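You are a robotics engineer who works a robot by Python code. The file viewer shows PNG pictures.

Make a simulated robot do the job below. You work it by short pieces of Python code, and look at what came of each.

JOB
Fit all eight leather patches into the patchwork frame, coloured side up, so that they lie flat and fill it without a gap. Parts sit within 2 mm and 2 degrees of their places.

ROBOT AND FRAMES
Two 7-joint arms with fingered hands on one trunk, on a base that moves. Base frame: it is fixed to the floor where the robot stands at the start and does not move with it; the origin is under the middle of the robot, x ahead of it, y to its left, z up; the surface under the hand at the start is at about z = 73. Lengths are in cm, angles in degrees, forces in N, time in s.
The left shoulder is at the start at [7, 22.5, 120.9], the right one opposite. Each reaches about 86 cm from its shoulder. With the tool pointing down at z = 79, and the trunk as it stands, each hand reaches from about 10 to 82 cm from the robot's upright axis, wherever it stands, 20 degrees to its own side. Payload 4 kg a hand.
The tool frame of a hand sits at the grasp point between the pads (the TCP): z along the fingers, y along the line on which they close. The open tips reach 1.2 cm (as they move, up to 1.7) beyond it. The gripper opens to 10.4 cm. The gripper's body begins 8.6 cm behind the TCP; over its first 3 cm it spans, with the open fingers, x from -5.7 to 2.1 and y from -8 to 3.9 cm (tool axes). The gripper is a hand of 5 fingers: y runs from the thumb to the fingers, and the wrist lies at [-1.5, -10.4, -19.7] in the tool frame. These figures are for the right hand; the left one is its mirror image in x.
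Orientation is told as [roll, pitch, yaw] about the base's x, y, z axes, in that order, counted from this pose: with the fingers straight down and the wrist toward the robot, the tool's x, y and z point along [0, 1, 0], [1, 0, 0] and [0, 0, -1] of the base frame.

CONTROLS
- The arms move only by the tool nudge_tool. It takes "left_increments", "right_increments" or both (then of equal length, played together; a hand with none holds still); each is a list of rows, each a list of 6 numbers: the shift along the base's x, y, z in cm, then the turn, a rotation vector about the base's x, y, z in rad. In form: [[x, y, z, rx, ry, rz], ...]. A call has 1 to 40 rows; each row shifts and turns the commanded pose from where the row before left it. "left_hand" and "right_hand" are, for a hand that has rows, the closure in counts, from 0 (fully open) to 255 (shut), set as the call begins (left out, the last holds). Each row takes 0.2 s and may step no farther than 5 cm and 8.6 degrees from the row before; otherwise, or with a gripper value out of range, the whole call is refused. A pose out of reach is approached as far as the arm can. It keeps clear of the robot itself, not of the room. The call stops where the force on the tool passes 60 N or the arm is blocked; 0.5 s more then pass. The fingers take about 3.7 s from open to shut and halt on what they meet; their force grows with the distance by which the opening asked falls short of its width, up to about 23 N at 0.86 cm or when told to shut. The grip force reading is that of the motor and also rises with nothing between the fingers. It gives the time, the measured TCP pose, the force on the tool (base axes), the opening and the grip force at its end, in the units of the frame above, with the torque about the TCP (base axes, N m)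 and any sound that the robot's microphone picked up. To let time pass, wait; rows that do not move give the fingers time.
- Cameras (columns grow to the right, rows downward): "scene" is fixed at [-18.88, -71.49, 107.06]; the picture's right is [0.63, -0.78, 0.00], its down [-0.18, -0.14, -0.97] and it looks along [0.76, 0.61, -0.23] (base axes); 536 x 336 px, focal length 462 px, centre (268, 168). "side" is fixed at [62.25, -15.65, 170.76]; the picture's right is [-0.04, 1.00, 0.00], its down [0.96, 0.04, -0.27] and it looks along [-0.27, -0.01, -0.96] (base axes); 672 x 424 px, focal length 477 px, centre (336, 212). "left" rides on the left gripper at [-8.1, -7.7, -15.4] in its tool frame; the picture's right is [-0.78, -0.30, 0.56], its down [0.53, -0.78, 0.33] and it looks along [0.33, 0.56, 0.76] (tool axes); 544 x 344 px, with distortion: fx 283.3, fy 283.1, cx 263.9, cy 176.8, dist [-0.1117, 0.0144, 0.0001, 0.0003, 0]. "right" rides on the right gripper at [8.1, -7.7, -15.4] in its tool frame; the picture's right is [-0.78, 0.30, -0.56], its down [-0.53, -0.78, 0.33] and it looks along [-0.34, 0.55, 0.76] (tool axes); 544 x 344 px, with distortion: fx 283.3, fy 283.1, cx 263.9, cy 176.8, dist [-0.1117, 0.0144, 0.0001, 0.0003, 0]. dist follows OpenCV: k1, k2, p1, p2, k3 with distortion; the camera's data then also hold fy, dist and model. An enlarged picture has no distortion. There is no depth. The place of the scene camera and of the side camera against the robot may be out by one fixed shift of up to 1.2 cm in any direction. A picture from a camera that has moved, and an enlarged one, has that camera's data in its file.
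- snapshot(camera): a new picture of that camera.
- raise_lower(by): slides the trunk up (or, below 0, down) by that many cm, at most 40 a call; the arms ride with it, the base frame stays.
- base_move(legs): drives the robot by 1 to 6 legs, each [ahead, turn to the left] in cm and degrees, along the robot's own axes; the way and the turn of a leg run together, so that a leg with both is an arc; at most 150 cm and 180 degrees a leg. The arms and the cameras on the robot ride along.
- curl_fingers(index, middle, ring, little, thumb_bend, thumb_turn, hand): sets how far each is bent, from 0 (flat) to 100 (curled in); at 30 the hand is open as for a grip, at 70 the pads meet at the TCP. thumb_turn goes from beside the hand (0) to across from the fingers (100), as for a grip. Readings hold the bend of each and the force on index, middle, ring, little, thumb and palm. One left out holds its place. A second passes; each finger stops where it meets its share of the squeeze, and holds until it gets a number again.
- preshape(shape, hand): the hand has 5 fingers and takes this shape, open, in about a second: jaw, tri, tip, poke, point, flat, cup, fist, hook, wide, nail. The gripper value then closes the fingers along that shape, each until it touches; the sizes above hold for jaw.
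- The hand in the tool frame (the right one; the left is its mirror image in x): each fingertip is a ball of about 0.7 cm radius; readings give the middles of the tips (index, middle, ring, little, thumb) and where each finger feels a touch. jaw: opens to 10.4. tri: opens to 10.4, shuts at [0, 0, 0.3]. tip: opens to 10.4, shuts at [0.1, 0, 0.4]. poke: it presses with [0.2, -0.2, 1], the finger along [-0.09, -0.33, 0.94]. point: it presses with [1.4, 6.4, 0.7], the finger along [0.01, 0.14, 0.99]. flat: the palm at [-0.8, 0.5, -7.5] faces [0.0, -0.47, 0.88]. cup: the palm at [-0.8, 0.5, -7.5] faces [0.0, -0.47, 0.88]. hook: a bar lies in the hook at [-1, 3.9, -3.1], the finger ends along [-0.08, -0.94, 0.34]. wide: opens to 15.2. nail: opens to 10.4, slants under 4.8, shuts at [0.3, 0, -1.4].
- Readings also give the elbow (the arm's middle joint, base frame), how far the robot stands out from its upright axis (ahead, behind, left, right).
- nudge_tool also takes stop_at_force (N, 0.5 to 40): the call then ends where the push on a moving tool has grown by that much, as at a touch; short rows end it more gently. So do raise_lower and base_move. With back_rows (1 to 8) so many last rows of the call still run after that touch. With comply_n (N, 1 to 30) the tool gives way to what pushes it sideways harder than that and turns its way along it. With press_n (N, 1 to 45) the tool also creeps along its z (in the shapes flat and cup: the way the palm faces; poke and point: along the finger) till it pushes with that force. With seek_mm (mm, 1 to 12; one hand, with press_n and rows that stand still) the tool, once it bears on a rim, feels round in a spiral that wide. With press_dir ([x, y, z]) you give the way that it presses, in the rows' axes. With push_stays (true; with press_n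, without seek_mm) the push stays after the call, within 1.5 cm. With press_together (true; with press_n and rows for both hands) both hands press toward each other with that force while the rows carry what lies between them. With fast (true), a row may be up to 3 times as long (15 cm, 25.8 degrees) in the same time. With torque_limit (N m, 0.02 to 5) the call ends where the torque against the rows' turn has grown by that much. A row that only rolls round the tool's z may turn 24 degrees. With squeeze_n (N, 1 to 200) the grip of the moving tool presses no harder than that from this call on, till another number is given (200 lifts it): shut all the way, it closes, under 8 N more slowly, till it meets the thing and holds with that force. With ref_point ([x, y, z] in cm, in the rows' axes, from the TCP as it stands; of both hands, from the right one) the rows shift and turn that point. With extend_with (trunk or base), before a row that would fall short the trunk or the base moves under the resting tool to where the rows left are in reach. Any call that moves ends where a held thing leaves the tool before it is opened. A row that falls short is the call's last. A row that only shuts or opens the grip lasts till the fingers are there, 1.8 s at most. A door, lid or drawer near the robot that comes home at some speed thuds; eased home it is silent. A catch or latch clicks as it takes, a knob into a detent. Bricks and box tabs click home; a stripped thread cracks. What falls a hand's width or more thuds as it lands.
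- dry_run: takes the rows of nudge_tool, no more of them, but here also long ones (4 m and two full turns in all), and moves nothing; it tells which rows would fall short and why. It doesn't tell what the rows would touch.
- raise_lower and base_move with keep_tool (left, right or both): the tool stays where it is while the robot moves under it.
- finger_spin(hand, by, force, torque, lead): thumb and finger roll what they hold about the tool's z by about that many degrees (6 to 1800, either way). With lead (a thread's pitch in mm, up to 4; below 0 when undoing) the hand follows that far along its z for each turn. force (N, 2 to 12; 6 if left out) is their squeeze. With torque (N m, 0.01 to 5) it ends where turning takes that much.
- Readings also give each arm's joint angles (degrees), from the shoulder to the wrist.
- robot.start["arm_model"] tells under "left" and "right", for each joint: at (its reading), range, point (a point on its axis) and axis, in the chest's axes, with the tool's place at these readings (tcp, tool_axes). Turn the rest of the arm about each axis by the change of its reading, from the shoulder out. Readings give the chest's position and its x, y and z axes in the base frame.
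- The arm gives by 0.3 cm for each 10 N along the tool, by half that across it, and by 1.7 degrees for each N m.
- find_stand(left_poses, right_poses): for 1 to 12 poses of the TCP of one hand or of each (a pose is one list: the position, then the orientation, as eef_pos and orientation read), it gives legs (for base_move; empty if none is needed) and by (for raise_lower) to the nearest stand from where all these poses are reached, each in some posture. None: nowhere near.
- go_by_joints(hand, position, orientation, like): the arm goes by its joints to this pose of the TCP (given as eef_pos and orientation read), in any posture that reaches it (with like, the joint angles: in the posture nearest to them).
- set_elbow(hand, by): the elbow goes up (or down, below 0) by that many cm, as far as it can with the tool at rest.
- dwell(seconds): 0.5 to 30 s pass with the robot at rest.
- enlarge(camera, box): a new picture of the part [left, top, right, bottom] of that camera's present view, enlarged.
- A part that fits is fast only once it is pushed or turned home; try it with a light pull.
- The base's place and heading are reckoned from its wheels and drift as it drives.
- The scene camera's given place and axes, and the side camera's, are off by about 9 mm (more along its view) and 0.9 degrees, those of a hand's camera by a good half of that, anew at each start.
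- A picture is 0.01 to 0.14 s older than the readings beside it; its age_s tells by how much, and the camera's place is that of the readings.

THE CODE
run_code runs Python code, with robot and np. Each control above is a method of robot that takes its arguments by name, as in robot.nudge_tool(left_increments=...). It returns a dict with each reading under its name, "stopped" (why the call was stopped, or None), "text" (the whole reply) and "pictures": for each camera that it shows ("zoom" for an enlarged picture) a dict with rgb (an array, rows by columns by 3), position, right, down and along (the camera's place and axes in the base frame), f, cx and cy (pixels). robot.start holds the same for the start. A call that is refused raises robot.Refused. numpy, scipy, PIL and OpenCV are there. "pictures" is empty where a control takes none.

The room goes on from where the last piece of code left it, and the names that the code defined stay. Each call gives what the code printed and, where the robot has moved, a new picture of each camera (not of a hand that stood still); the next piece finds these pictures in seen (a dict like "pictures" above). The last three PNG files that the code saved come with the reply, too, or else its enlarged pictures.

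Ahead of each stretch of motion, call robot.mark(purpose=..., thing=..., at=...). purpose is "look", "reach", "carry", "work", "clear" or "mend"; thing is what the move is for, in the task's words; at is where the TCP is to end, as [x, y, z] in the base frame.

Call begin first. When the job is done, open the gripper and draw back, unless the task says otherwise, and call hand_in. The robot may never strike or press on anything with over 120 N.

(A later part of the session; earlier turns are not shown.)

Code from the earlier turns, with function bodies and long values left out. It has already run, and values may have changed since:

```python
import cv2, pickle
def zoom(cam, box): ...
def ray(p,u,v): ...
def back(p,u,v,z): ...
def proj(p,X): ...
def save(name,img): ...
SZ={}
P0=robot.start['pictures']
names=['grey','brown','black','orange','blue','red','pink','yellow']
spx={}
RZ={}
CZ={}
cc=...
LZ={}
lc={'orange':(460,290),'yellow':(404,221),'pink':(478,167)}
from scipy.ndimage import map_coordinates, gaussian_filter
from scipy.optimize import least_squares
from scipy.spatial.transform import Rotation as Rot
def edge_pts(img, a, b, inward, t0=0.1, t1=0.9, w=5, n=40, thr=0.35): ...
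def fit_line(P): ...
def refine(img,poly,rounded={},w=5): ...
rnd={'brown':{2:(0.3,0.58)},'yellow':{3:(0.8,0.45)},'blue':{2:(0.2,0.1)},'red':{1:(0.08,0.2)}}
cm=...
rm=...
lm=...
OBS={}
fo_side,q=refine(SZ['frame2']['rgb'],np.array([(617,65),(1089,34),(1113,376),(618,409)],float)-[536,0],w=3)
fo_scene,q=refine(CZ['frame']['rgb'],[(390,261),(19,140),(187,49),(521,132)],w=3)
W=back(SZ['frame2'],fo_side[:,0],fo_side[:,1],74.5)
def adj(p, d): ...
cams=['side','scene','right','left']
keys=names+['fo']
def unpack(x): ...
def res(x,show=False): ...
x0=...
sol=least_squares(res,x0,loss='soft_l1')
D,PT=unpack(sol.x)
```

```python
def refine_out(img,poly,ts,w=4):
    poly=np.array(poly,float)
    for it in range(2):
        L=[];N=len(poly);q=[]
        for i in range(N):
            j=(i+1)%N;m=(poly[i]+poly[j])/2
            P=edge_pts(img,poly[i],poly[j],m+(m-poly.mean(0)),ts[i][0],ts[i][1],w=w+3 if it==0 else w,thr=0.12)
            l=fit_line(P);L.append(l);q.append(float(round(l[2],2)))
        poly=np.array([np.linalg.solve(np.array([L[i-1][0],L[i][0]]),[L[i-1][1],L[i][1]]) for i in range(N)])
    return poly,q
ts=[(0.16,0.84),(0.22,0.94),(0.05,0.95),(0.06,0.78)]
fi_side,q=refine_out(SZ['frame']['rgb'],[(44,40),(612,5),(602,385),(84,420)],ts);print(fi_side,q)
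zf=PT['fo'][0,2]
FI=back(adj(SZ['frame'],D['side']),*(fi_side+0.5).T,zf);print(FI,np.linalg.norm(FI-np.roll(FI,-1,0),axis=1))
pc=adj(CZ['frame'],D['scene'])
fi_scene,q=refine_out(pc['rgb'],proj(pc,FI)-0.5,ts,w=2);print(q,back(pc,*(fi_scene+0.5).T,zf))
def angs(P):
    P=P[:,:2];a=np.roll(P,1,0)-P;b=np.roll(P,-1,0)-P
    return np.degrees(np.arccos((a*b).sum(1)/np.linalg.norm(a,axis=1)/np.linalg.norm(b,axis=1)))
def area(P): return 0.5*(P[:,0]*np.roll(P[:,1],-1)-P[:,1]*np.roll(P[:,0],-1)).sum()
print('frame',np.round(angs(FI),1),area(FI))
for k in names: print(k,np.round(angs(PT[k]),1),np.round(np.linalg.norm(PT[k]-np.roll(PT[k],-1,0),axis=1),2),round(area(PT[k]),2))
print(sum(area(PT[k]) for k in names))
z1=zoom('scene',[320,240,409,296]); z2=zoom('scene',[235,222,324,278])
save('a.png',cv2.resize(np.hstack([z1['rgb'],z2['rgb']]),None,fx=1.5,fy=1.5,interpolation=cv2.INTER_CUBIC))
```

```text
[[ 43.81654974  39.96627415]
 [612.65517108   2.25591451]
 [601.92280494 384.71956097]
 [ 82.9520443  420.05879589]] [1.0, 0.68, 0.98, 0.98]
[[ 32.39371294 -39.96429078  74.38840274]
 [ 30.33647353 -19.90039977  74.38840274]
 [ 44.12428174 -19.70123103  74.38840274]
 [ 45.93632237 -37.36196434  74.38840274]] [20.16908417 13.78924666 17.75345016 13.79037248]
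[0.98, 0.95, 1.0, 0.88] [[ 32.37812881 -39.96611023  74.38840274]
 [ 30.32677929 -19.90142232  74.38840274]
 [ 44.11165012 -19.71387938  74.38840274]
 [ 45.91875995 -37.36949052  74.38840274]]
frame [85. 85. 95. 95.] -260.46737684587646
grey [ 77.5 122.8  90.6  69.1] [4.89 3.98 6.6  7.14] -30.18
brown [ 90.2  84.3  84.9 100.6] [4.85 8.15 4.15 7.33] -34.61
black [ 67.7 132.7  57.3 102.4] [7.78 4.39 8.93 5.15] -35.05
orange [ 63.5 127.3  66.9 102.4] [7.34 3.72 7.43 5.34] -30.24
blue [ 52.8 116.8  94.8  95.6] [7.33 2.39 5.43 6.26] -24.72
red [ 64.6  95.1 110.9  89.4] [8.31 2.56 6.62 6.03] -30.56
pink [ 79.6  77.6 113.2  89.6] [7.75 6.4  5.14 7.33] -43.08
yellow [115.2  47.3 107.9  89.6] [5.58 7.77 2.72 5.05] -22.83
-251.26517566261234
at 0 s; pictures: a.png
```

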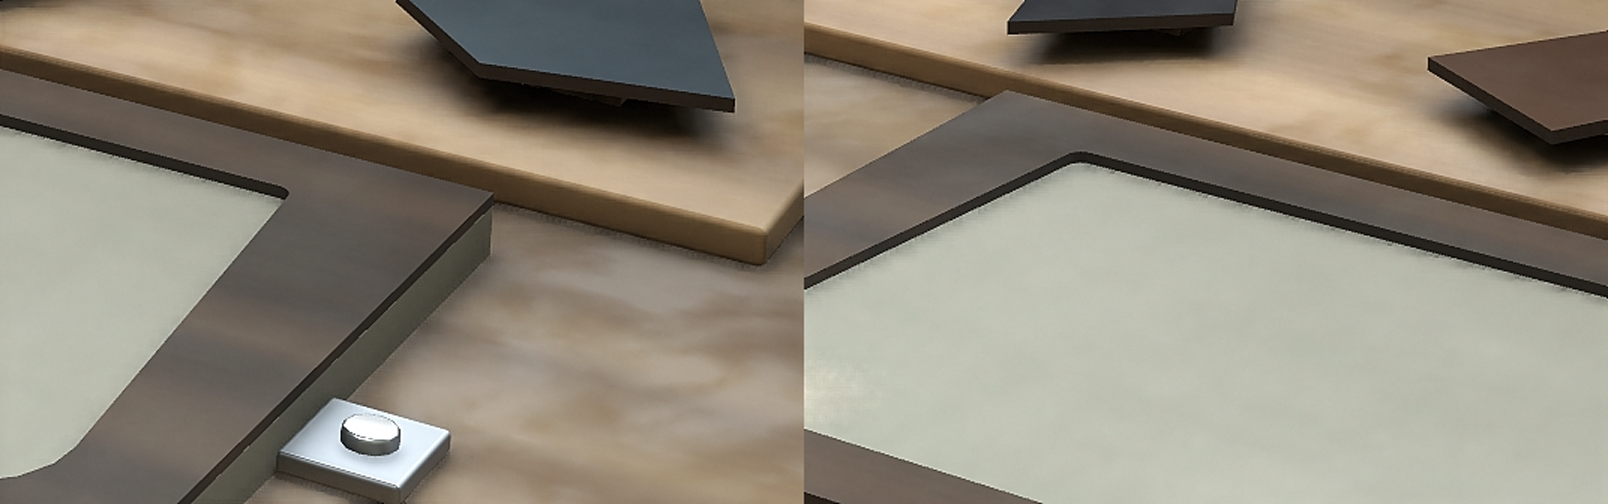

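```python
def R2(a): a=np.radians(a);return np.array([[np.cos(a),-np.sin(a)],[np.sin(a),np.cos(a)]])
def ang(v): return np.degrees(np.arctan2(v[1],v[0]))
def wrap(a): return (a+180)%360-180
def centroid(P):
    P=P[:,:2];Q=np.roll(P,-1,0);c=P[:,0]*Q[:,1]-P[:,1]*Q[:,0]
    return ((P+Q)*c[:,None]).sum(0)/(3*c.sum())
def isect(a,da,b,db):
    t=np.linalg.solve(np.array([da,-db]).T,b-a);return a+t[0]*da
SRC={k:PT[k][:,:2].copy() for k in names}
# yellow: short straight edge is poorly seen; corner is 85 deg
y=SRC['yellow'];d30=(y[0]-y[3])/np.linalg.norm(y[0]-y[3]);d23=R2(95)@d30
y[3]=isect(y[2],d23,y[0],d30);print(angs(y),np.linalg.norm(y-np.roll(y,-1,0),axis=1))
C0={k:centroid(SRC[k]) for k in names}
SH={k:SRC[k]-C0[k] for k in names}
F=FI[:,:2]
# (piece, edge) on frame edge
onF=[('brown',2,0),('brown',1,3),('pink',0,0),('black',3,0),('yellow',2,0),('yellow',3,1),('red',0,1),('red',1,2),('grey',3,2),('orange',3,2),('blue',1,2),('blue',2,3)]
init={}
for k,e,f,s in [('brown',2,0,0.05),('pink',0,0,4.3),('black',3,0,12.1),('yellow',2,0,17.35),('red',1,2,0.05),('grey',3,2,2.7),('orange',3,2,9.9),('blue',1,2,15.3)]:
    df=F[(f+1)%4]-F[f];df/=np.linalg.norm(df)
    a=wrap(ang(df)-ang(SH[k][(e+1)%4]-SH[k][e]))
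    init[k]=np.r_[F[f]+s*df-R2(a)@SH[k][e],a]
def poly_at(k,q): return SH[k]@R2(q[2]).T+q[:2]
def sd(P,a,b):
    d=(b-a)/np.linalg.norm(b-a);return (P-a)@np.array([-d[1],d[0]])   # >0 outside for clockwise polygons
pairs=[]
for i,k in enumerate(names):
    for l in names[i+1:]:
        A=poly_at(k,init[k]);B=poly_at(l,init[l])
        for e in range(4):
            for f in range(4):
                a,b=A[e],A[(e+1)%4];c,d=B[f],B[(f+1)%4]
                if abs(wrap(ang(b-a)-ang(c-d)))<3 and abs(sd((c+d)/2,a,b))<0.4:
                    L=np.linalg.norm(d-c);u=(d-c)/L;t=sorted([(a-c)@u/L,(b-c)@u/L]);t0,t1=max(0,t[0]),min(1,t[1])
                    if (t1-t0)*L>0.5: pairs.append((k,e,l,f,t0,t1))
print([(p[:4]) for p in pairs])
def pres(x):
    Q={k:poly_at(k,x[3*i:3*i+3]) for i,k in enumerate(names)};r=[]
    for k,e,f in onF: r+=list(-sd(Q[k][[e,(e+1)%4]],F[f],F[(f+1)%4])-x[24])
    for k,e,l,f,t0,t1 in pairs:
        c,d=Q[l][f],Q[l][(f+1)%4]
        r+=list(sd(np.array([c+t0*(d-c),c+t1*(d-c)]),Q[k][e],Q[k][(e+1)%4])-x[25])
    return np.array(r)
s=least_squares(pres,np.r_[np.concatenate([init[k] for k in names]),0.05,0.1])
print('gaps',s.x[24:],'res',np.round(s.fun,3))
TG={k:s.x[3*i:3*i+3] for i,k in enumerate(names)}
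for k in names: print(k,np.round(C0[k],2),np.round(TG[k],2))
COL={'grey':(90,110,125),'brown':(110,70,50),'black':(40,40,45),'orange':(220,95,35),'blue':(30,50,110),'red':(150,25,40),'pink':(190,90,130),'yellow':(190,150,10)}
def topx(P,S=40): P=np.asarray(P);return np.stack([(-15-P[...,1])*S,(50-P[...,0])*S],-1)
im=np.full((900,1150,3),230,np.uint8)
cv2.polylines(im,[topx(F).astype(np.int32)],True,(0,0,0),1)
for k in names:
    Q=poly_at(k,TG[k]);cv2.fillPoly(im,[topx(Q).astype(np.int32)],COL[k])
    for e in range(4):
        m=(Q[e]+Q[(e+1)%4])/2;m=m+(TG[k][:2]-m)*0.2
        cv2.putText(im,'e%d'%e,tuple((topx(m)+[-10,5]).astype(int).tolist()),0,0.6,(255,255,255),1)
save('a.png',im)
# heights from the scene view
def vprofile(p,X,Y,z0,z1):
    zs=np.arange(z0,z1,-0.02);out=[]
    for z in zs:
        pts=np.c_[np.linspace(X,Y,30),np.full(30,z)];uv=proj(p,pts)-0.5
        out.append([map_coordinates(p['rgb'][...,c].astype(float),[uv[:,1],uv[:,0]],order=1).mean() for c in range(3)])
    return zs,np.array(out)
g=PT['orange'][:,:2]
zs,o=vprofile(adj(CZ['orange'],D['scene']),g[0]*.8+g[3]*.2,g[0]*.2+g[3]*.8,75.15,74.55);print([(round(a,2),int(b.mean())) for a,b in zip(zs.tolist(),o)])
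zs,o=vprofile(adj(z2,D['scene']),F[2]*.9+F[3]*.1,F[2]*.6+F[3]*.4,74.5,74.0);print([(round(a,2),int(b.mean())) for a,b in zip(zs.tolist(),o)])
zz=zoom('scene',[322,35,411,91]);zz2=zoom('right',[200,270,317,344]);zz3=zoom('right',[255,120,372,194])
save('b.png',np.hstack([zz['rgb'][:336],zz2['rgb'][:336],zz3['rgb'][:336]]))
```

```text
[115.23025016  47.33916123 112.43058861  85.        ] [5.58376348 7.7696137  2.73409914 5.27101171]
[('grey', 1, 'black', 1), ('grey', 0, 'orange', 2), ('grey', 2, 'red', 2), ('brown', 0, 'blue', 3), ('brown', 3, 'pink', 3), ('black', 2, 'orange', 2), ('black', 2, 'pink', 1), ('black', 0, 'yellow', 1), ('orange', 0, 'blue', 0), ('orange', 1, 'pink', 2), ('blue', 3, 'pink', 2), ('red', 3, 'yellow', 0)]
gaps [0.07975515 0.0580782 ] res [-0.004  0.005  0.003  0.004  0.001  0.002  0.001  0.005 -0.004 -0.006
  0.006  0.001 -0.005 -0.    -0.004 -0.004  0.002  0.002  0.002  0.001
  0.004 -0.005 -0.002 -0.003  0.001  0.005  0.    -0.004 -0.002 -0.
 -0.001  0.002  0.001  0.005 -0.001 -0.001  0.002  0.005 -0.002  0.006
 -0.006 -0.001  0.005  0.001 -0.002 -0.004 -0.008 -0.001]
grey [ 55.48 -38.68] [ 42.22 -26.34  64.35]
brown [ 54.42 -27.05] [  36.12  -36.92 -140.69]
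black [ 53.04 -14.61] [ 34.85 -26.19 -40.69]
orange [51.98 -3.56] [ 42.02 -31.36 119.36]
blue [ 67.36 -37.87] [ 42.24 -35.62 -75.7 ]
red [ 65.71 -25.57] [  40.14  -21.87 -100.68]
pink [ 64.36 -13.8 ] [ 34.77 -31.61  29.32]
yellow [63.27 -2.01] [  34.05  -22.   -170.72]
[(75.15, 117), (75.13, 117), (75.11, 118), (75.09, 122), (75.07, 129), (75.05, 119), (75.03, 76), (75.01, 33), (74.99, 23), (74.97, 29), (74.95, 32), (74.93, 32), (74.91, 32), (74.89, 32), (74.87, 32), (74.85, 32), (74.83, 32), (74.81, 32), (74.79, 33), (74.77, 34), (74.75, 34), (74.73, 26), (74.71, 14), (74.69, 8), (74.67, 9), (74.65, 10), (74.63, 10), (74.61, 10), (74.59, 10), (74.57, 9), (74.55, 9)]
[(74.5, 85), (74.48, 85), (74.46, 85), (74.44, 87), (74.42, 91), (74.4, 88), (74.38, 58), (74.36, 31), (74.34, 30), (74.32, 33), (74.3, 34), (74.28, 34), (74.26, 34), (74.24, 34), (74.22, 34), (74.2, 32), (74.18, 26), (74.16, 25), (74.14, 68), (74.12, 130), (74.1, 149), (74.08, 145), (74.06, 146), (74.04, 151), (74.02, 155)]
at 0 s; pictures: a.png, b.png
```

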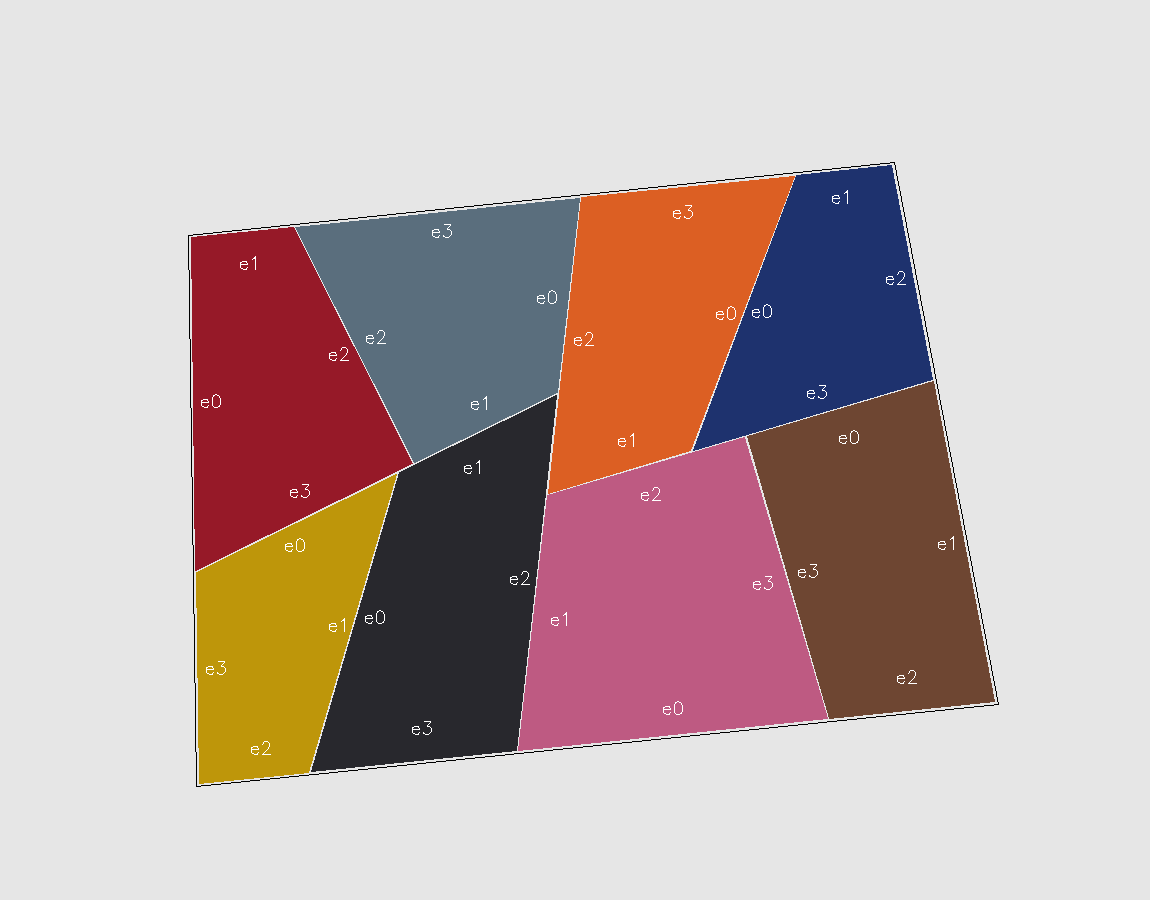

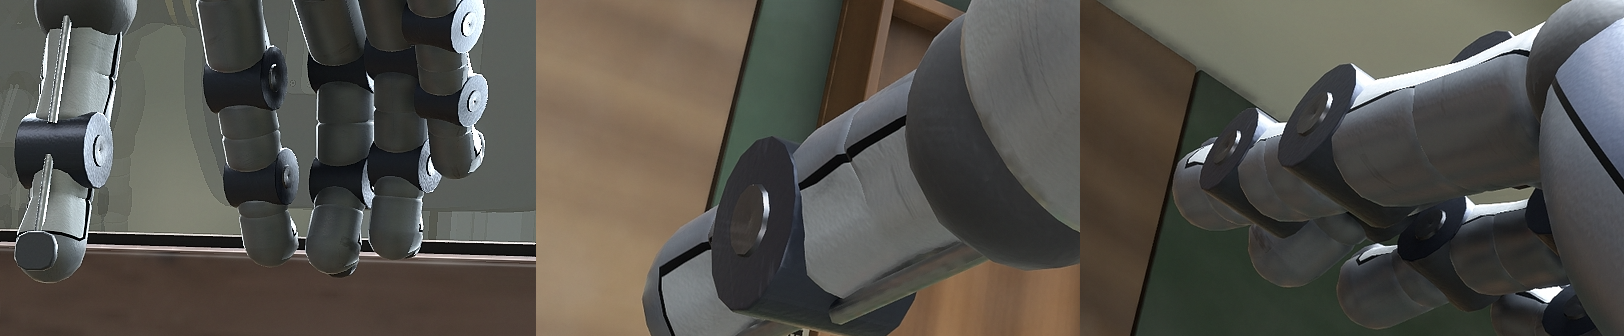

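```python
R0=np.array([[0,1,0],[1,0,0],[0,0,-1.]]).T
def Rtool(o): return Rot.from_euler('xyz',o,degrees=True).as_matrix()@R0
def dry(poses,start):
    rows=[];c=np.array(start,float)
    for p in poses:
        p=np.array(p,float);d=p-c;n=int(abs(d[3])//90)+1
        rows+=[[*(d[:3]/n),0,0,np.radians(d[3]/n)]]*n;c=p
    r=robot.dry_run(right_increments=np.array(rows).tolist());return r
st=[41.05,-38.07,105.38,0]
for nm,poses in {'yellow':[(63,-2,80,73),(63,-2,75.3,73),(34,-22,79,-98),(34,-22,75.4,-98)],'brown':[(54,-27,80,64),(54,-27,75.3,64),(36,-37,79,-77),(36,-37,75.4,-77)],'black':[(53,-14.6,75.3,120),(35,-26,75.4,79)],'orange':[(52,-3.6,75.3,-36),(42,-31,75.4,84)],'blue':[(67.4,-38,75.3,87),(42,-35.6,75.4,11)],'red':[(65.7,-25.6,75.3,117),(40,-22,75.4,16)],'red2':[(65.7,-25.6,75.3,24),(40,-22,75.4,-76)],'pink':[(64.4,-13.8,75.3,-18),(35,-31.6,75.4,11)],'grey':[(55.5,-38.7,75.3,-58),(42,-26,75.4,6)]}.items():
    r=dry(poses,st);print(nm,r['text'])
print({k:v for k,v in r.items() if k not in('text','pictures')})
# sill: front top edge, seen in side and scene
ps=adj(P0['side'],D['side']);pc=adj(P0['scene'],D['scene']);pr=adj(P0['right'],D['right'])
def plane(p,a,b):
    n=np.cross(ray(p,*a),ray(p,*b));n/=np.linalg.norm(n);return n,n@p['position']
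n1,d1=plane(ps,(230,422),(660,400));n2,d2=plane(pc,(255,97),(530,118))
for yy in(-45,-25,-5):
    print('sill',np.linalg.solve(np.array([n1,n2,[0,1,0]]),[d1,d2,yy]))
def tri(obs):
    A=0;b=0
    for p,uv in obs:
        d=ray(p,*uv);d/=np.linalg.norm(d);M=np.eye(3)-np.outer(d,d);A=A+M;b=b+M@p['position']
    return np.linalg.solve(A,b)
print('placard top',tri([(ps,(489,392)),(pc,(249,91))]),'foot',tri([(ps,(439,299)),(pc,(214,204))]))
print('board corner',tri([(ps,(198.5,275.5)),(pc,(405,266))]))
print('rod top',tri([(ps,(566,162)),(pc,(83,118))]),'cork',tri([(ps,(497,268)),(pc,(159,172))]))
```

```text
yellow right hand would fall short: row 4 (row 4: the arm would meet the robot's body; short by 1.6 cm and 7.0 degrees; another posture of the arm reaches the last pose; with extend_with the robot looks for a place from which the rows are in reach)
right fingertips at the last pose, as now bent (base frame): [[33.8, -27.9, 75.0], [32.1, -27.7, 74.9], [30.4, -27.5, 75.3], [28.9, -27.1, 77.2], [34.8, -16.2, 75.1]]
brown every row is in reach
right fingertips at the last pose, as now bent (base frame): [[37.9, -42.6, 75.0], [36.2, -43.0, 74.9], [34.6, -43.4, 75.3], [33.1, -43.6, 77.2], [34.7, -31.3, 75.1]]
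black every row is in reach
right fingertips at the last pose, as now bent (base frame): [[35.5, -20.2, 75.0], [37.2, -20.5, 74.9], [38.9, -20.8, 75.3], [40.3, -21.3, 77.2], [33.9, -31.8, 75.1]]
orange every row is in reach
right fingertips at the last pose, as now bent (base frame): [[42.0, -25.2, 75.0], [43.7, -25.3, 74.9], [45.4, -25.5, 75.3], [46.9, -25.8, 77.2], [41.4, -36.9, 75.1]]
blue right hand would fall short: row 1, 2 (row 1: the arm is stretched; short by 6.4 cm and 14.0 degrees; another posture of the arm reaches the last pose; with extend_with the robot looks for a place from which the rows are in reach)
right fingertips at the last pose, as now bent (base frame): [[47.6, -33.9, 75.0], [48.0, -35.6, 74.9], [48.3, -37.3, 75.3], [48.4, -38.8, 77.2], [36.2, -36.8, 75.1]]
red right hand would fall short: row 2, 3 (row 2: the arm is stretched; short by 5.8 cm and 16.0 degrees; another posture of the arm reaches the last pose; with extend_with the robot looks for a place from which the rows are in reach)
right fingertips at the last pose, as now bent (base frame): [[45.4, -19.9, 75.0], [46.0, -21.5, 74.9], [46.4, -23.1, 75.3], [46.7, -24.6, 77.2], [34.3, -23.7, 75.1]]
red2 every row is in reach
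right fingertips at the last pose, as now bent (base frame): [[42.0, -27.5, 75.0], [40.3, -28.0, 74.9], [38.7, -28.4, 75.3], [37.2, -28.6, 77.2], [38.6, -16.3, 75.1]]
pink every row is in reach
right fingertips at the last pose, as now bent (base frame): [[40.6, -29.9, 75.0], [41.0, -31.6, 74.9], [41.3, -33.3, 75.3], [41.4, -34.8, 77.2], [29.2, -32.8, 75.1]]
grey every row is in reach
right fingertips at the last pose, as now bent (base frame): [[47.7, -24.8, 75.0], [48.0, -26.5, 74.9], [48.1, -28.2, 75.3], [48.1, -29.7, 77.2], [36.1, -26.6, 75.1]]
{'stopped': None, 'every row is in reach': '', 'right fingertips at the last pose, as now bent (base frame)': [[47.7, -24.8, 75.0], [48.0, -26.5, 74.9], [48.1, -28.2, 75.3], [48.1, -29.7, 77.2], [36.1, -26.6, 75.1]]}
sill [ 75.59982428 -45.          97.4530597 ]
sill [ 73.92182216 -25.          97.65731923]
sill [72.24382004 -5.         97.86157876]
placard top [68.80538435  5.85434398 99.60918517] foot [53.99526255  4.26641424 73.85232277]
board corner [ 50.92397955 -44.50976781  73.83821772]
rod top [32.39432373 21.7832565  94.96624201] cork [47.66226146 14.67593445 80.90019043]
at 0 s; pictures: scene, side
```

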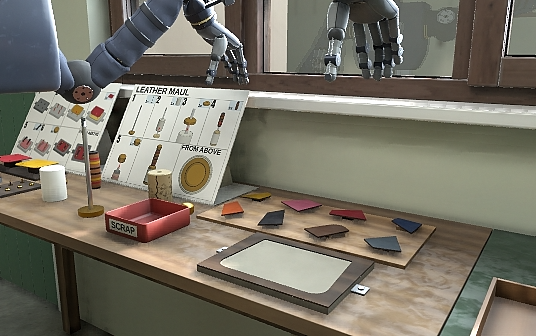

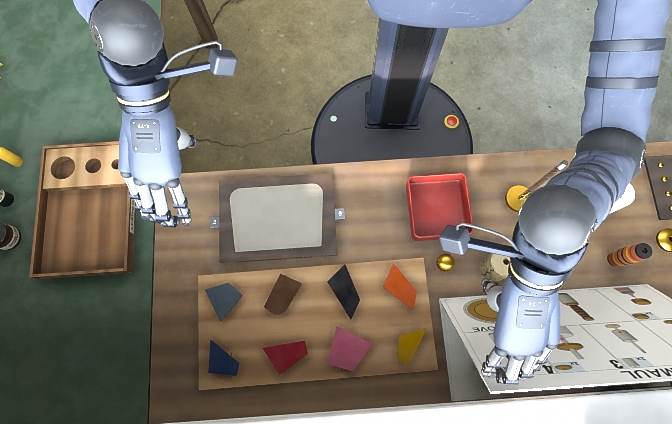

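```python
LAST=dict(robot.start)
CMD={'p':np.array(robot.start['right_eef_pos'],float),'R':Rtool([0,0,0])}
def show(r):
    print({k.replace('right_',''):r.get(k) for k in ['t','stopped','right_eef_pos','right_orientation','right_ft_force','right_opening','right_grasp_force','right_finger forces','right_joint angles']}, 'tips',r['right_fingertips'][0],r['right_fingertips'][4],'chest',r.get('chest position'))
def cnt(o): return int(round(np.clip(255*(1-o/10.4),0,255)))
def path_rows(p1,yaw1,via=(),R1=None,vmax=3.6,wmax=7.6,nmin=2,rspan=(0,1)):
    # smooth curve from the commanded pose through control points (Bezier); yaw unwrapped
    p0=CMD['p'];Ra=CMD['R'];y0=CMD.get('yaw',0.0)
    if R1 is None: R1=Rtool([0,0,yaw1])
    dy=yaw1-y0
    rest=Rot.from_matrix((Rot.from_euler('z',dy,degrees=True).as_matrix()@Ra).T@R1).as_rotvec()
    cp=np.array([p0,*via,p1],float);s=np.linspace(0,1,400)
    from math import comb
    n=len(cp)-1;B=np.array([comb(n,i)*s**i*(1-s)**(n-i) for i in range(n+1)]).T;P=B@cp
    L=np.r_[0,np.cumsum(np.linalg.norm(np.diff(P,axis=0),axis=1))]
    f=L/L[-1] if L[-1]>1e-6 else s
    f=np.clip((f-rspan[0])/(rspan[1]-rspan[0]),0,1)
    tot=abs(dy)+np.degrees(np.linalg.norm(rest))
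    cost=np.r_[0,np.cumsum(np.maximum(np.diff(L)/vmax,np.diff(f)*tot/wmax)+1e-9)]
    N=max(nmin,int(np.ceil(cost[-1]+2.0)))
    v=np.minimum(1,np.minimum(np.arange(N)+0.6,N-np.arange(N)-0.4)/2.0);c=np.r_[0,np.cumsum(v)]/v.sum()*cost[-1]
    Ps=np.stack([np.interp(c,cost,P[:,i]) for i in range(3)],1);fs=np.interp(c,cost,f)
    Rs=[Rot.from_euler('z',dy*t,degrees=True).as_matrix()@Ra@Rot.from_rotvec(rest*t).as_matrix() for t in fs]
    rows=[np.r_[Ps[i+1]-Ps[i],Rot.from_matrix(Rs[i+1]@Rs[i].T).as_rotvec()].tolist() for i in range(N)]
    return rows,np.array(p1,float),R1
def go(p1,yaw1,via=(),R1=None,hand=None,vmax=3.6,wmax=7.6,nmin=2,rspan=(0,1),dry=False,**kw):
    global LAST
    rows,p,R=path_rows(p1,yaw1,via,R1,vmax,wmax,nmin,rspan)
    if dry: return len(rows),robot.dry_run(right_increments=rows)['text'].split('\n')[0]
    if hand is not None: kw['right_hand']=hand
    r=robot.nudge_tool(right_increments=rows,**kw)
    CMD.update(p=p,R=R,yaw=yaw1);LAST=r;show(r)
    print(' rows',len(rows),'meas-cmd',np.round(np.array(r['right_eef_pos'])-p,2),np.round(Rot.from_matrix(Rtool(r['right_orientation'])@R.T).as_rotvec(degrees=True),2))
    return r
def nrm(P,e):
    d=P[(e+1)%4]-P[e];d=d/np.linalg.norm(d);return np.array([-d[1],d[0]])
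def grasp(P,ef,et,off=0.0,dyaw=0.0,rb=0.69):
    nf,nt=nrm(P,ef),nrm(P,et);u=nf-nt;u=R2(dyaw)@u/np.linalg.norm(u)
    c=centroid(P)+off*np.array([-u[1],u[0]])
    cf=isect(c,u,P[ef],P[(ef+1)%4]-P[ef]);ct=isect(c,u,P[et],P[(et+1)%4]-P[et])
    bf,bt=cf+rb*nf,ct+rb*nt
    return dict(mid=(bf+bt)/2,yaw=ang(bf-bt),w=np.linalg.norm(bf-bt)-2*rb,bf=bf,bt=bt,tf=np.linalg.norm(cf-P[ef])/np.linalg.norm(P[(ef+1)%4]-P[ef]),tt=np.linalg.norm(ct-P[et])/np.linalg.norm(P[(et+1)%4]-P[et]))
g=grasp(SRC['brown'],1,3);print(g)
robot.mark(purpose='reach',thing='brown leather patch',at=[*g['mid'].tolist(),75.5])
r=robot.preshape(shape='tip',hand='right');show(r);print(r['right_fingertips'],r['right_bend'])
r=go([*g['mid'],78.5],g['yaw'],via=[[*(g['mid']*0.9+0.1*CMD['p'][:2]),88]],hand=cnt(g['w']+1.6),rspan=(0,0.95))
print(r['right_fingertips'],r['right_bend'])
```

```text
{'mid': array([ 54.43712718, -27.09788521]), 'yaw': np.float64(64.28675031880181), 'w': np.float64(4.482039461521166), 'bf': array([ 55.70880123, -24.45710469]), 'bt': array([ 53.16545313, -29.73866574]), 'tf': np.float64(0.47750493441996733), 'tt': np.float64(0.5033846340075527)}
{'t': 0.9, 'stopped': None, 'eef_pos': [41.04, -38.07, 105.38], 'orientation': [0.1, 0.1, -0.2], 'ft_force': [0.5, 0.8, -0.9], 'opening': 10.31, 'grasp_force': 0.1, 'finger forces': [0.1, 0.0, 0.2, 0.1, 0.1, 0.1], 'joint angles': [30.7, 108.7, -31.1, 132.6, 78.1, -50.0, 42.7]} tips [0.03, 5.73, 0.24] [-0.03, -5.89, 0.21] chest [0.01, 0.04, 120.91]
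[[0.03, 5.73, 0.24], [-0.89, -0.41, -4.22], [-2.51, -0.85, -5.01], [-3.67, -0.85, -5.58], [-0.03, -5.89, 0.21]] [31.0, 90.0, 92.0, 92.0, 30.0, 97.0]
{'t': 3.6, 'stopped': None, 'eef_pos': [54.31, -26.88, 78.41], 'orientation': [0.0, 0.0, 64.4], 'ft_force': [-0.1, -0.1, 0.1], 'opening': 5.96, 'grasp_force': 0.1, 'finger forces': [0.0, 0.1, 0.1, 0.1, 0.0, 0.1], 'joint angles': [33.6, 45.9, -41.2, 79.5, 84.4, -61.1, -54.6]} tips [0.12, 3.66, 0.44] [-0.02, -3.96, 0.29] chest [0.01, 0.04, 120.92]
 rows 11 meas-cmd [-0.13  0.22 -0.09] [0.   0.   0.11]
[[0.12, 3.66, 0.44], [-0.89, -0.41, -4.71], [-2.46, -0.72, -5.68], [-3.69, -0.77, -6.22], [-0.02, -3.96, 0.29]] [46.0, 93.0, 95.0, 96.0, 47.0, 100.0]
at 4 s; pictures: scene, right, side
```

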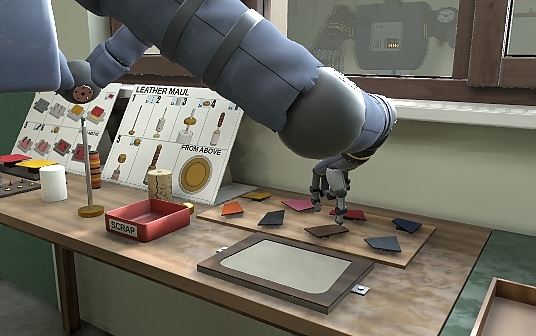

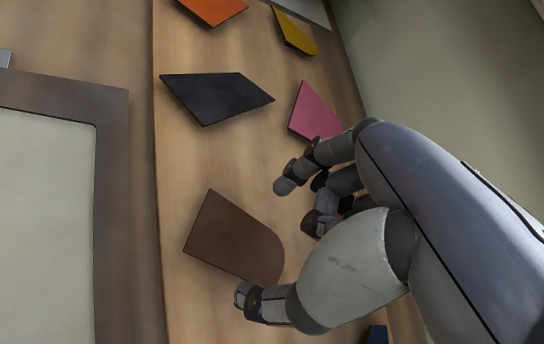

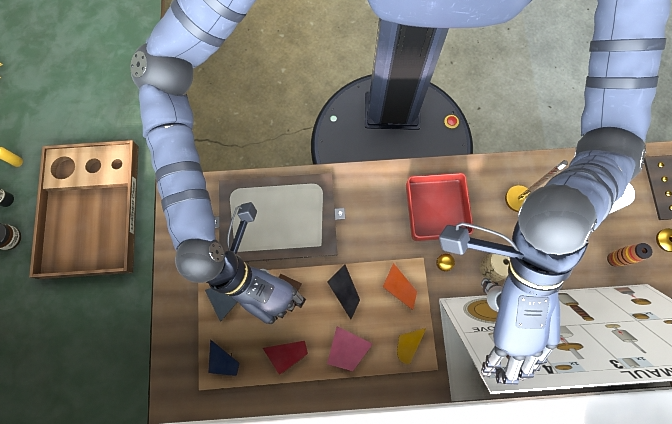

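```python
sn=robot.snapshot(camera='right');print({k:v for k,v in sn.items() if k!='pictures'})
print({a:b for a,b in sn['pictures']['right'].items() if a!='rgb'})
print({a:b for a,b in LAST['pictures']['right'].items() if a!='rgb'} if 'right' in LAST['pictures'] else None)
print(open('now.json').read()[:1500])
def tips_world(r):
    R=Rtool(r['right_orientation']);t=np.array(r['right_fingertips'])[[0,4]]
    return t@R.T+np.array(r['right_eef_pos'])
SIZE={'side':(672,424),'scene':(536,336),'right':(544,344),'left':(544,344)}
def zoom_at(cam,X,base=None,margin=8,maxz=6):
    if base is None: base=robot.snapshot(camera=cam)['pictures'][cam] if cam=='right' else P0[cam]
    uv=proj(adj(base,D[cam]),np.atleast_2d(X));Wd,H=SIZE[cam]
    lo=uv.min(0)-margin;hi=uv.max(0)+margin;lo=np.maximum(lo,0);hi=np.minimum(hi,[Wd,H]);c=(lo+hi)/2
    w=max(hi[0]-lo[0],(hi[1]-lo[1])*Wd/H,Wd/maxz);w=min(w,Wd);h=w*H/Wd
    c=np.clip(c,[w/2,h/2],[Wd-w/2,H-h/2])
    return zoom(cam,[round(c[0]-w/2),round(c[1]-h/2),round(c[0]+w/2),round(c[1]+h/2)])
TW=tips_world(LAST);print(TW)
H1={'read':LAST}
H1['brown']=zoom_at('right',PT['brown']);H1['black']=zoom_at('right',PT['black']);H1['frame']=zoom('right',[0,55,200,181]);H1['full']=zoom('right',[0,0,544,344])
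H1['idx']=zoom_at('right',TW[0]);H1['thb']=zoom_at('right',TW[1]);H1['scene']=zoom_at('scene',np.r_[TW,PT['brown']]);H1['side']=zoom_at('side',TW)
def draw(p,cam,polys=(),balls=(),s=1.5,d=None):
    q=adj(p,D[cam] if d is None else d);im=cv2.resize(p['rgb'],None,fx=s,fy=s,interpolation=cv2.INTER_CUBIC)
    for P in polys: cv2.polylines(im,[np.round((proj(q,P)*s-0.5)*16).astype(np.int32)],True,(0,255,0),1,cv2.LINE_AA,4)
    for B in balls:
        v=B-q['position'];v/=np.linalg.norm(v);a=np.cross(v,[0.1,0.2,1]);a/=np.linalg.norm(a);b=np.cross(v,a);t=np.linspace(0,6.283,40)[:,None]
        cv2.polylines(im,[np.round((proj(q,B+0.7*(a*np.cos(t)+b*np.sin(t)))*s-0.5)*16).astype(np.int32)],True,(255,0,0),1,cv2.LINE_AA,4)
    return im
def tile(ims,n):
    h=max(i.shape[0] for i in ims);w=max(i.shape[1] for i in ims);ims=[np.pad(i,((0,h-i.shape[0]),(0,w-i.shape[1]),(0,0))) for i in ims]
    while len(ims)%n: ims.append(ims[0]*0)
    return np.vstack([np.hstack(ims[i:i+n]) for i in range(0,len(ims),n)])
save('a.png',tile([draw(H1['idx'],'right',[],TW),draw(H1['thb'],'right',[PT['brown']],TW),draw(H1['scene'],'scene',[],TW),draw(H1['side'],'side',[],TW,s=1.2)],2))
save('b.png',draw(H1['full'],'right',[PT[k] for k in keys]+[FI],TW,s=2))
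```

```text
{'stopped': None, 'text': 'taken', 'taken': ''}
{'position': array([ 43.75, -30.33,  93.72]), 'right': array([ 0.8293, -0.0705,  0.5544]), 'down': array([ 0.1446, -0.9311, -0.3347]), 'along': array([ 0.5397,  0.3578, -0.762 ]), 'f': 283.3, 'cx': 263.9, 'cy': 176.8, 'fy': 283.1, 'dist': array([-1.117e-01,  1.440e-02,  1.000e-04,  3.000e-04,  0.000e+00]), 'model': 'radial', 'age_s': 0.042}
None
{"scene": "pics/055_scene", "right": "pics/055_right", "left": "pics/055_left", "side": "pics/055_side"}
[[ 55.78321394 -23.52744266  77.97      ]
 [ 52.61697709 -30.45989852  78.12      ]]
at 4 s; pictures: a.png, b.png
```

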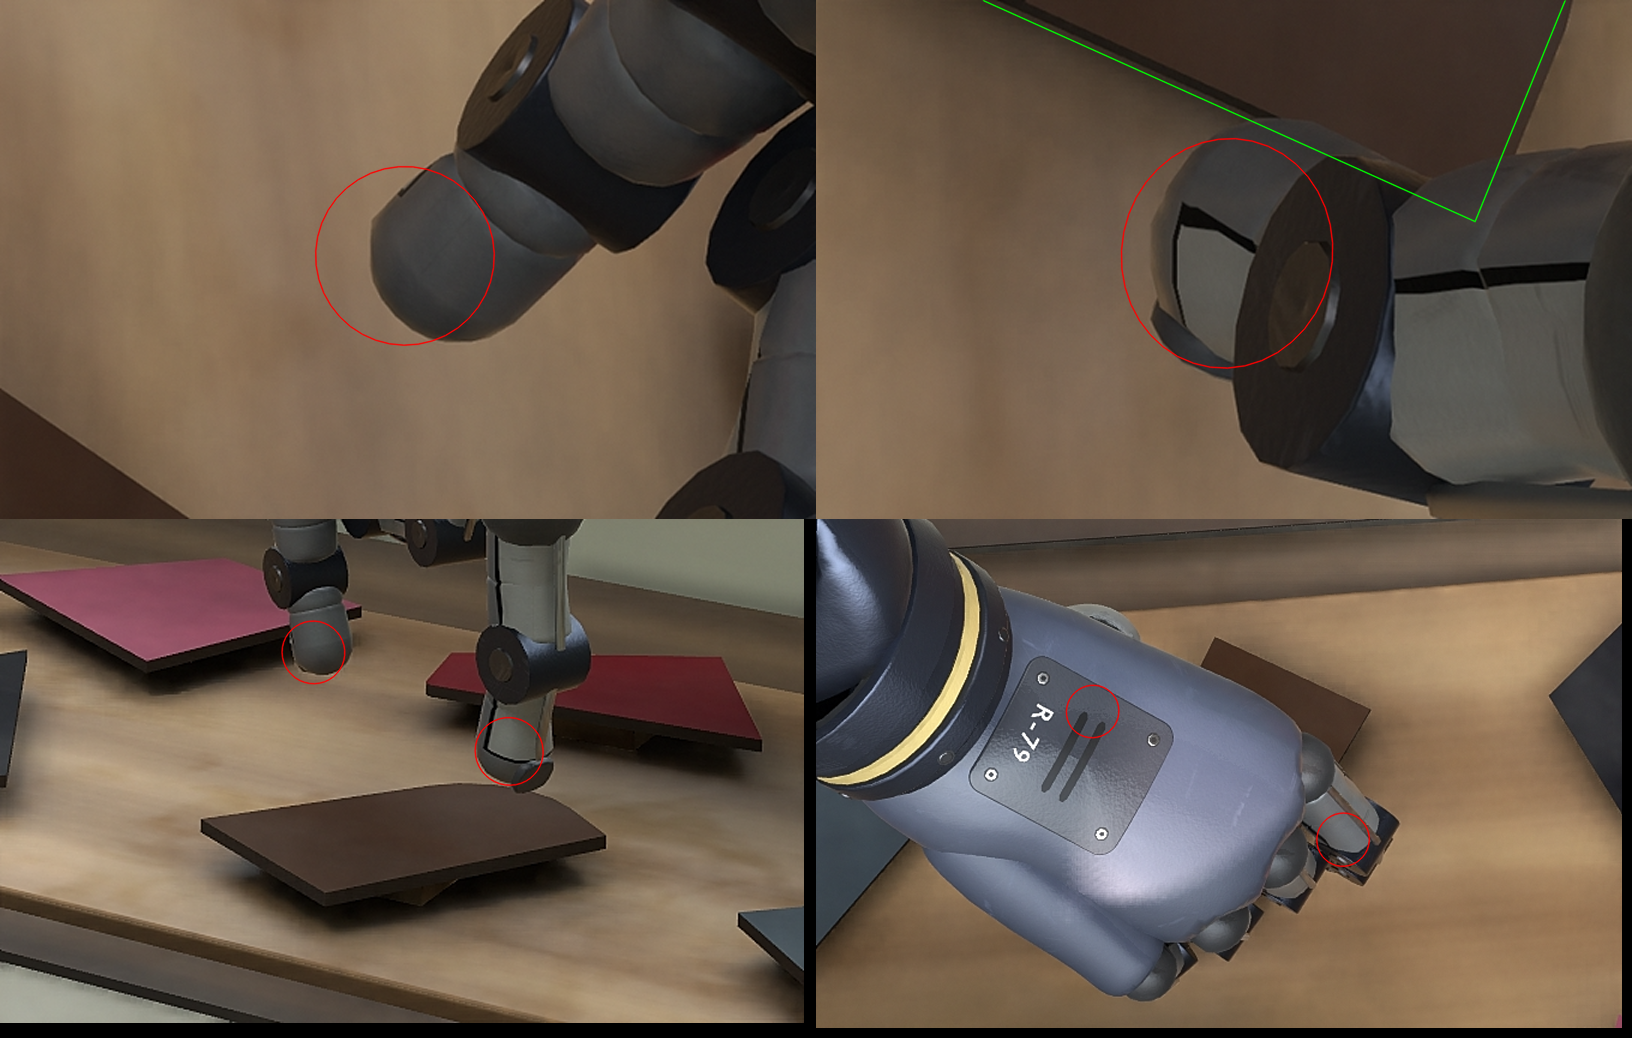

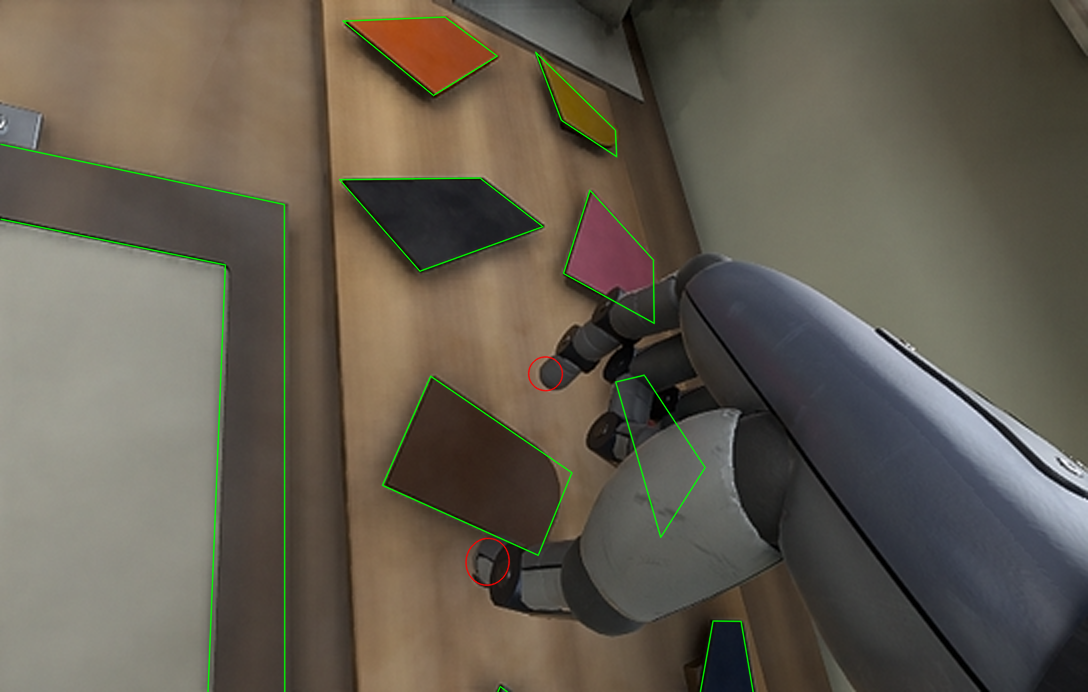

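```python
TR={k:{e:(0.06,0.94) for e in range(4)} for k in names}
TR['brown'][1]=(0.05,0.68);TR['brown'][2]=(0.62,0.93);TR['yellow'][3]=(0.5,0.94);TR['yellow'].pop(2)
TR['blue'][1]=(0.1,0.8);TR['blue'][2]=(0.1,0.94);TR['red'][0]=(0.05,0.92);TR['red'][1]=(0.2,0.9)
TR['fo']={e:(0.03,0.97) for e in range(4)};TR['fi']={0:(0.14,0.86),1:(0.2,0.96),2:(0.03,0.97),3:(0.04,0.8)}
def samples(k,P,step=0.25):
    # points on top edges, direction, and the way from the top face across the edge
    out=[]
    for e,(t0,t1) in TR[k].items():
        a,b=P[e],P[(e+1)%4];L=np.linalg.norm(b-a)
        for t in np.linspace(t0,t1,max(3,int((t1-t0)*L/step))): out.append((e,t))
    e=np.array([o[0] for o in out]);t=np.array([o[1] for o in out])
    return e,t
def find_edges(p,q,k,P,w=6,step=0.25,thr=0.3,chk=True):
    # p picture, q corrected camera; returns (e,t,uv)
    e,t=samples(k,P,step);A=P[e];B=P[(e+1)%4];X=A+(B-A)*t[:,None];d=(B-A)/np.linalg.norm(B-A,axis=1)[:,None]
    n3=np.c_[-d[:,1],d[:,0],0*d[:,0]]*(-1 if k=='fi' else 1)
    c=proj(q,X)-0.5;du=proj(q,X+0.05*d)-0.5-c;du/=np.linalg.norm(du,axis=1)[:,None]
    nu=np.c_[-du[:,1],du[:,0]];nu*=np.sign(((proj(q,X+0.05*n3)-0.5-c)*nu).sum(1))[:,None]
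    H,Wd=p['rgb'].shape[:2];m=w+4
    ok=(c[:,0]>m)&(c[:,1]>m)&(c[:,0]<Wd-m-1)&(c[:,1]<H-m-1)&((X-q['position'])@q['along']>1)
    e,t,c,du,nu=e[ok],t[ok],c[ok],du[ok],nu[ok]
    if len(e)==0: return e,t,c
    s=np.arange(-w-3,w+0.01,0.25)
    Q=c[:,None,None,:]+s[None,:,None,None]*nu[:,None,None,:]+np.array([-2,-1,0,1,2.])[None,None,:,None]*du[:,None,None,:]
    im=p['rgb'].astype(np.float32)
    pr=np.stack([map_coordinates(im[...,ch],[Q[...,1],Q[...,0]],order=1,mode='nearest').mean(2) for ch in range(3)],-1)
    L=pr@np.array([.299,.587,.114]);dL=L[:,4:]-L[:,:-4]
    G=np.abs(dL)+0.25*np.linalg.norm(pr[:,4:]-pr[:,:-4]-dL[...,None],axis=2);sg=s[2:-2]
    keep=[];uv=[]
    for j,g in enumerate(G):
        Lin=L[j,:8].mean()
        th=max(min(thr*g[10:].max(),0.16*Lin+2),4.5)
        idx=np.where((g[1:-1]>=g[:-2])&(g[1:-1]>=g[2:])&(g[1:-1]>th))[0]+1
        if len(idx)==0: continue
        i=idx[0]
        i2=i+int(np.argmax(g[i:i+7]))
        if g[i2]>2.5*g[i]: i=i2     # skip the sharpening halo
        if i<10 or i>len(g)-4: continue
        if chk and k in REFC:
            col=pr[j,max(0,i-14):i-6].mean(0)+3
            if np.linalg.norm(col/col.sum()-REFC[k])>CTOL.get(k,0.075): continue
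        lo=max(0,i-3);hi=min(len(g),i+4);ww=np.clip(g[lo:hi]-0.5*g[i],0,None)
        keep.append(j);uv.append(c[j]+0.5+nu[j]*(ww@sg[lo:hi])/ww.sum())
    return e[keep],t[keep],np.array(uv).reshape(-1,2)
def edge_res(q,P,obs):
    e,t,uv=obs
    if len(e)==0: return np.zeros(0)
    A=P[e];B=P[(e+1)%4];X=A+(B-A)*t[:,None]
    c=proj(q,X);du=proj(q,X+0.01*(B-A))-c;du/=np.linalg.norm(du,axis=1)[:,None]
    return (uv-c)[:,1]*du[:,0]-(uv-c)[:,0]*du[:,1]
REFC={};CTOL={'black':0.05,'grey':0.05,'brown':0.06,'orange':0.1,'yellow':0.1,'red':0.11,'blue':0.1}
for k in names:
    cs=[]
    for cam in cams:
        if (k,cam) in OBS:
            p,uv=OBS[k,cam];u,v=uv.mean(0).astype(int);col=p['rgb'][v-6:v+6,u-15:u+15].reshape(-1,3).mean(0)+3;cs.append(col/col.sum())
    REFC[k]=np.mean(cs,0);print(k,np.round(cs,2).tolist())
STATE={k:np.c_[SRC[k],np.full(4,75.03)] for k in names};STATE['fo']=PT['fo'];STATE['fi']=FI
def fit_cam(pics,ks,d0,ws=(14,6,3),prior=(0.3,0.01),verbose=True):
    d=np.array(d0,float)
    for w in ws:
        O=[(p,k,find_edges(p,adj(p,d),k,STATE[k],w=max(3,w*min(1,p['f']/700)))) for p in pics for k in ks]
        O=[o for o in O if len(o[2][0])>3]
        f=lambda x: np.concatenate([edge_res(adj(p,x),STATE[k],o) for p,k,o in O]+[(x[:3]-d0[:3])/prior[0],(x[3:]-d0[3:])/prior[1]])
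        s=least_squares(f,d,loss='cauchy',f_scale=max(0.5,w/6),x_scale=[1,1,1,.05,.05,.05]);d=s.x
    if verbose: print(' cam',np.round(d[:3],3),np.round(np.degrees(d[3:]),2),'n',len(s.fun),'inl',round(float((abs(s.fun)<1).mean()),2),'med',round(float(np.median(abs(s.fun))),2))
    return d
d1=fit_cam([H1['full']],['brown','black','orange','fo','fi','yellow'],D['right'],ws=(14,8))
d1=fit_cam([H1[k] for k in('full','brown','black','frame')],['brown','black','orange','fo','fi','yellow'],d1,ws=(6,3,3))
CAL=[(P0['right'],D['right'].copy()),(H1['full'],d1)]
def ball_pts(p,c,r,a0,a1,w=10):
    im=gaussian_filter(p['rgb'].astype(float),(0.7,0.7,0));out=[]
    for a in np.radians(np.linspace(a0,a1,25)):
        u=np.array([np.cos(a),np.sin(a)]);s=np.arange(r-w,r+w,0.25);Q=np.array(c)+s[:,None]*u
        pr=np.stack([map_coordinates(im[...,ch],[Q[:,1],Q[:,0]],order=1) for ch in range(3)],1)
        g=np.linalg.norm(pr[4:]-pr[:-4],axis=1);out.append(Q[2+np.argmax(g)]+0.5)
    return np.array(out)
def fit_ball(obs,B0):
    def f(x):
        r=[]
        for q,uv in obs:
            d=ray(q,*uv.T);d/=np.linalg.norm(d,axis=1)[:,None]
            r.append(np.linalg.norm(np.cross(d,x[:3]-q['position']),axis=1)-x[3])
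        return np.concatenate(r)
    s=least_squares(f,np.r_[B0,0.7],loss='cauchy',f_scale=0.02);return s.x,np.abs(s.fun).mean()
qs=adj(H1['scene'],D['scene'])
bi,e1=fit_ball([(adj(H1['idx'],d1),ball_pts(H1['idx'],(457/1.5,254/1.5),58,55,200)),(qs,ball_pts(H1['scene'],(322/1.5,(645-519)/1.5),20,0,130,5))],TW[0])
bt,e2=fit_ball([(adj(H1['thb'],d1),ball_pts(H1['thb'],((1272-816)/1.5,245/1.5),82,160,245,12)),(qs,ball_pts(H1['scene'],(513/1.5,(752-519)/1.5),24,95,190,5))],TW[1])
print(bi,e1,bt,e2,TW)
qc=adj(H1['full'],d1);Rc=np.array([qc['right'],qc['down'],qc['along']])
print('in cam',Rc@(bi[:3]-qc['position']),Rc@(bt[:3]-qc['position']))
save('a.png',tile([draw(H1['idx'],'right',[],[bi[:3]],d=d1,s=1),draw(H1['thb'],'right',[PT['brown']],[bt[:3]],d=d1,s=1),draw(H1['scene'],'scene',[],[bi[:3],bt[:3]],s=1)],3))
save('b.png',cv2.resize(H1['scene']['rgb'][40:200,160:400],None,fx=4,fy=4,interpolation=cv2.INTER_CUBIC))
```

```text
grey [[0.29, 0.34, 0.37], [0.3, 0.34, 0.36], [0.3, 0.34, 0.37]]
brown [[0.45, 0.32, 0.23], [0.41, 0.32, 0.27], [0.43, 0.32, 0.26]]
black [[0.32, 0.32, 0.35], [0.32, 0.33, 0.35], [0.32, 0.32, 0.36]]
orange [[0.59, 0.28, 0.13], [0.55, 0.28, 0.17], [0.59, 0.28, 0.13]]
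blue [[0.22, 0.3, 0.48], [0.24, 0.31, 0.44], [0.22, 0.31, 0.47]]
red [[0.61, 0.18, 0.21], [0.56, 0.21, 0.23], [0.59, 0.19, 0.22]]
pink [[0.46, 0.24, 0.3], [0.45, 0.25, 0.3], [0.46, 0.24, 0.3], [0.45, 0.25, 0.3]]
yellow [[0.54, 0.41, 0.05], [0.5, 0.39, 0.12], [0.52, 0.4, 0.08], [0.52, 0.4, 0.08]]
 cam [-0.291 -0.073  1.076] [-0.16  0.14 -0.32] n 411 inl 0.98 med 0.1
 cam [-0.311 -0.038  1.087] [-0.12  0.16 -0.24] n 655 inl 0.96 med 0.13
[ 55.99909716 -23.5812294   78.12279018   0.69859491] 0.006379969772283845 [ 52.70259433 -30.51684558  78.26069689   0.80746761] 0.016796519641128674 [[ 55.78321394 -23.52744266  77.97      ]
 [ 52.61697709 -30.45989852  78.12      ]]
in cam [ 1.28769728  0.70936608 19.82967972] [-0.89290618  6.6449331  15.47046722]
at 4 s; pictures: a.png, b.png
```

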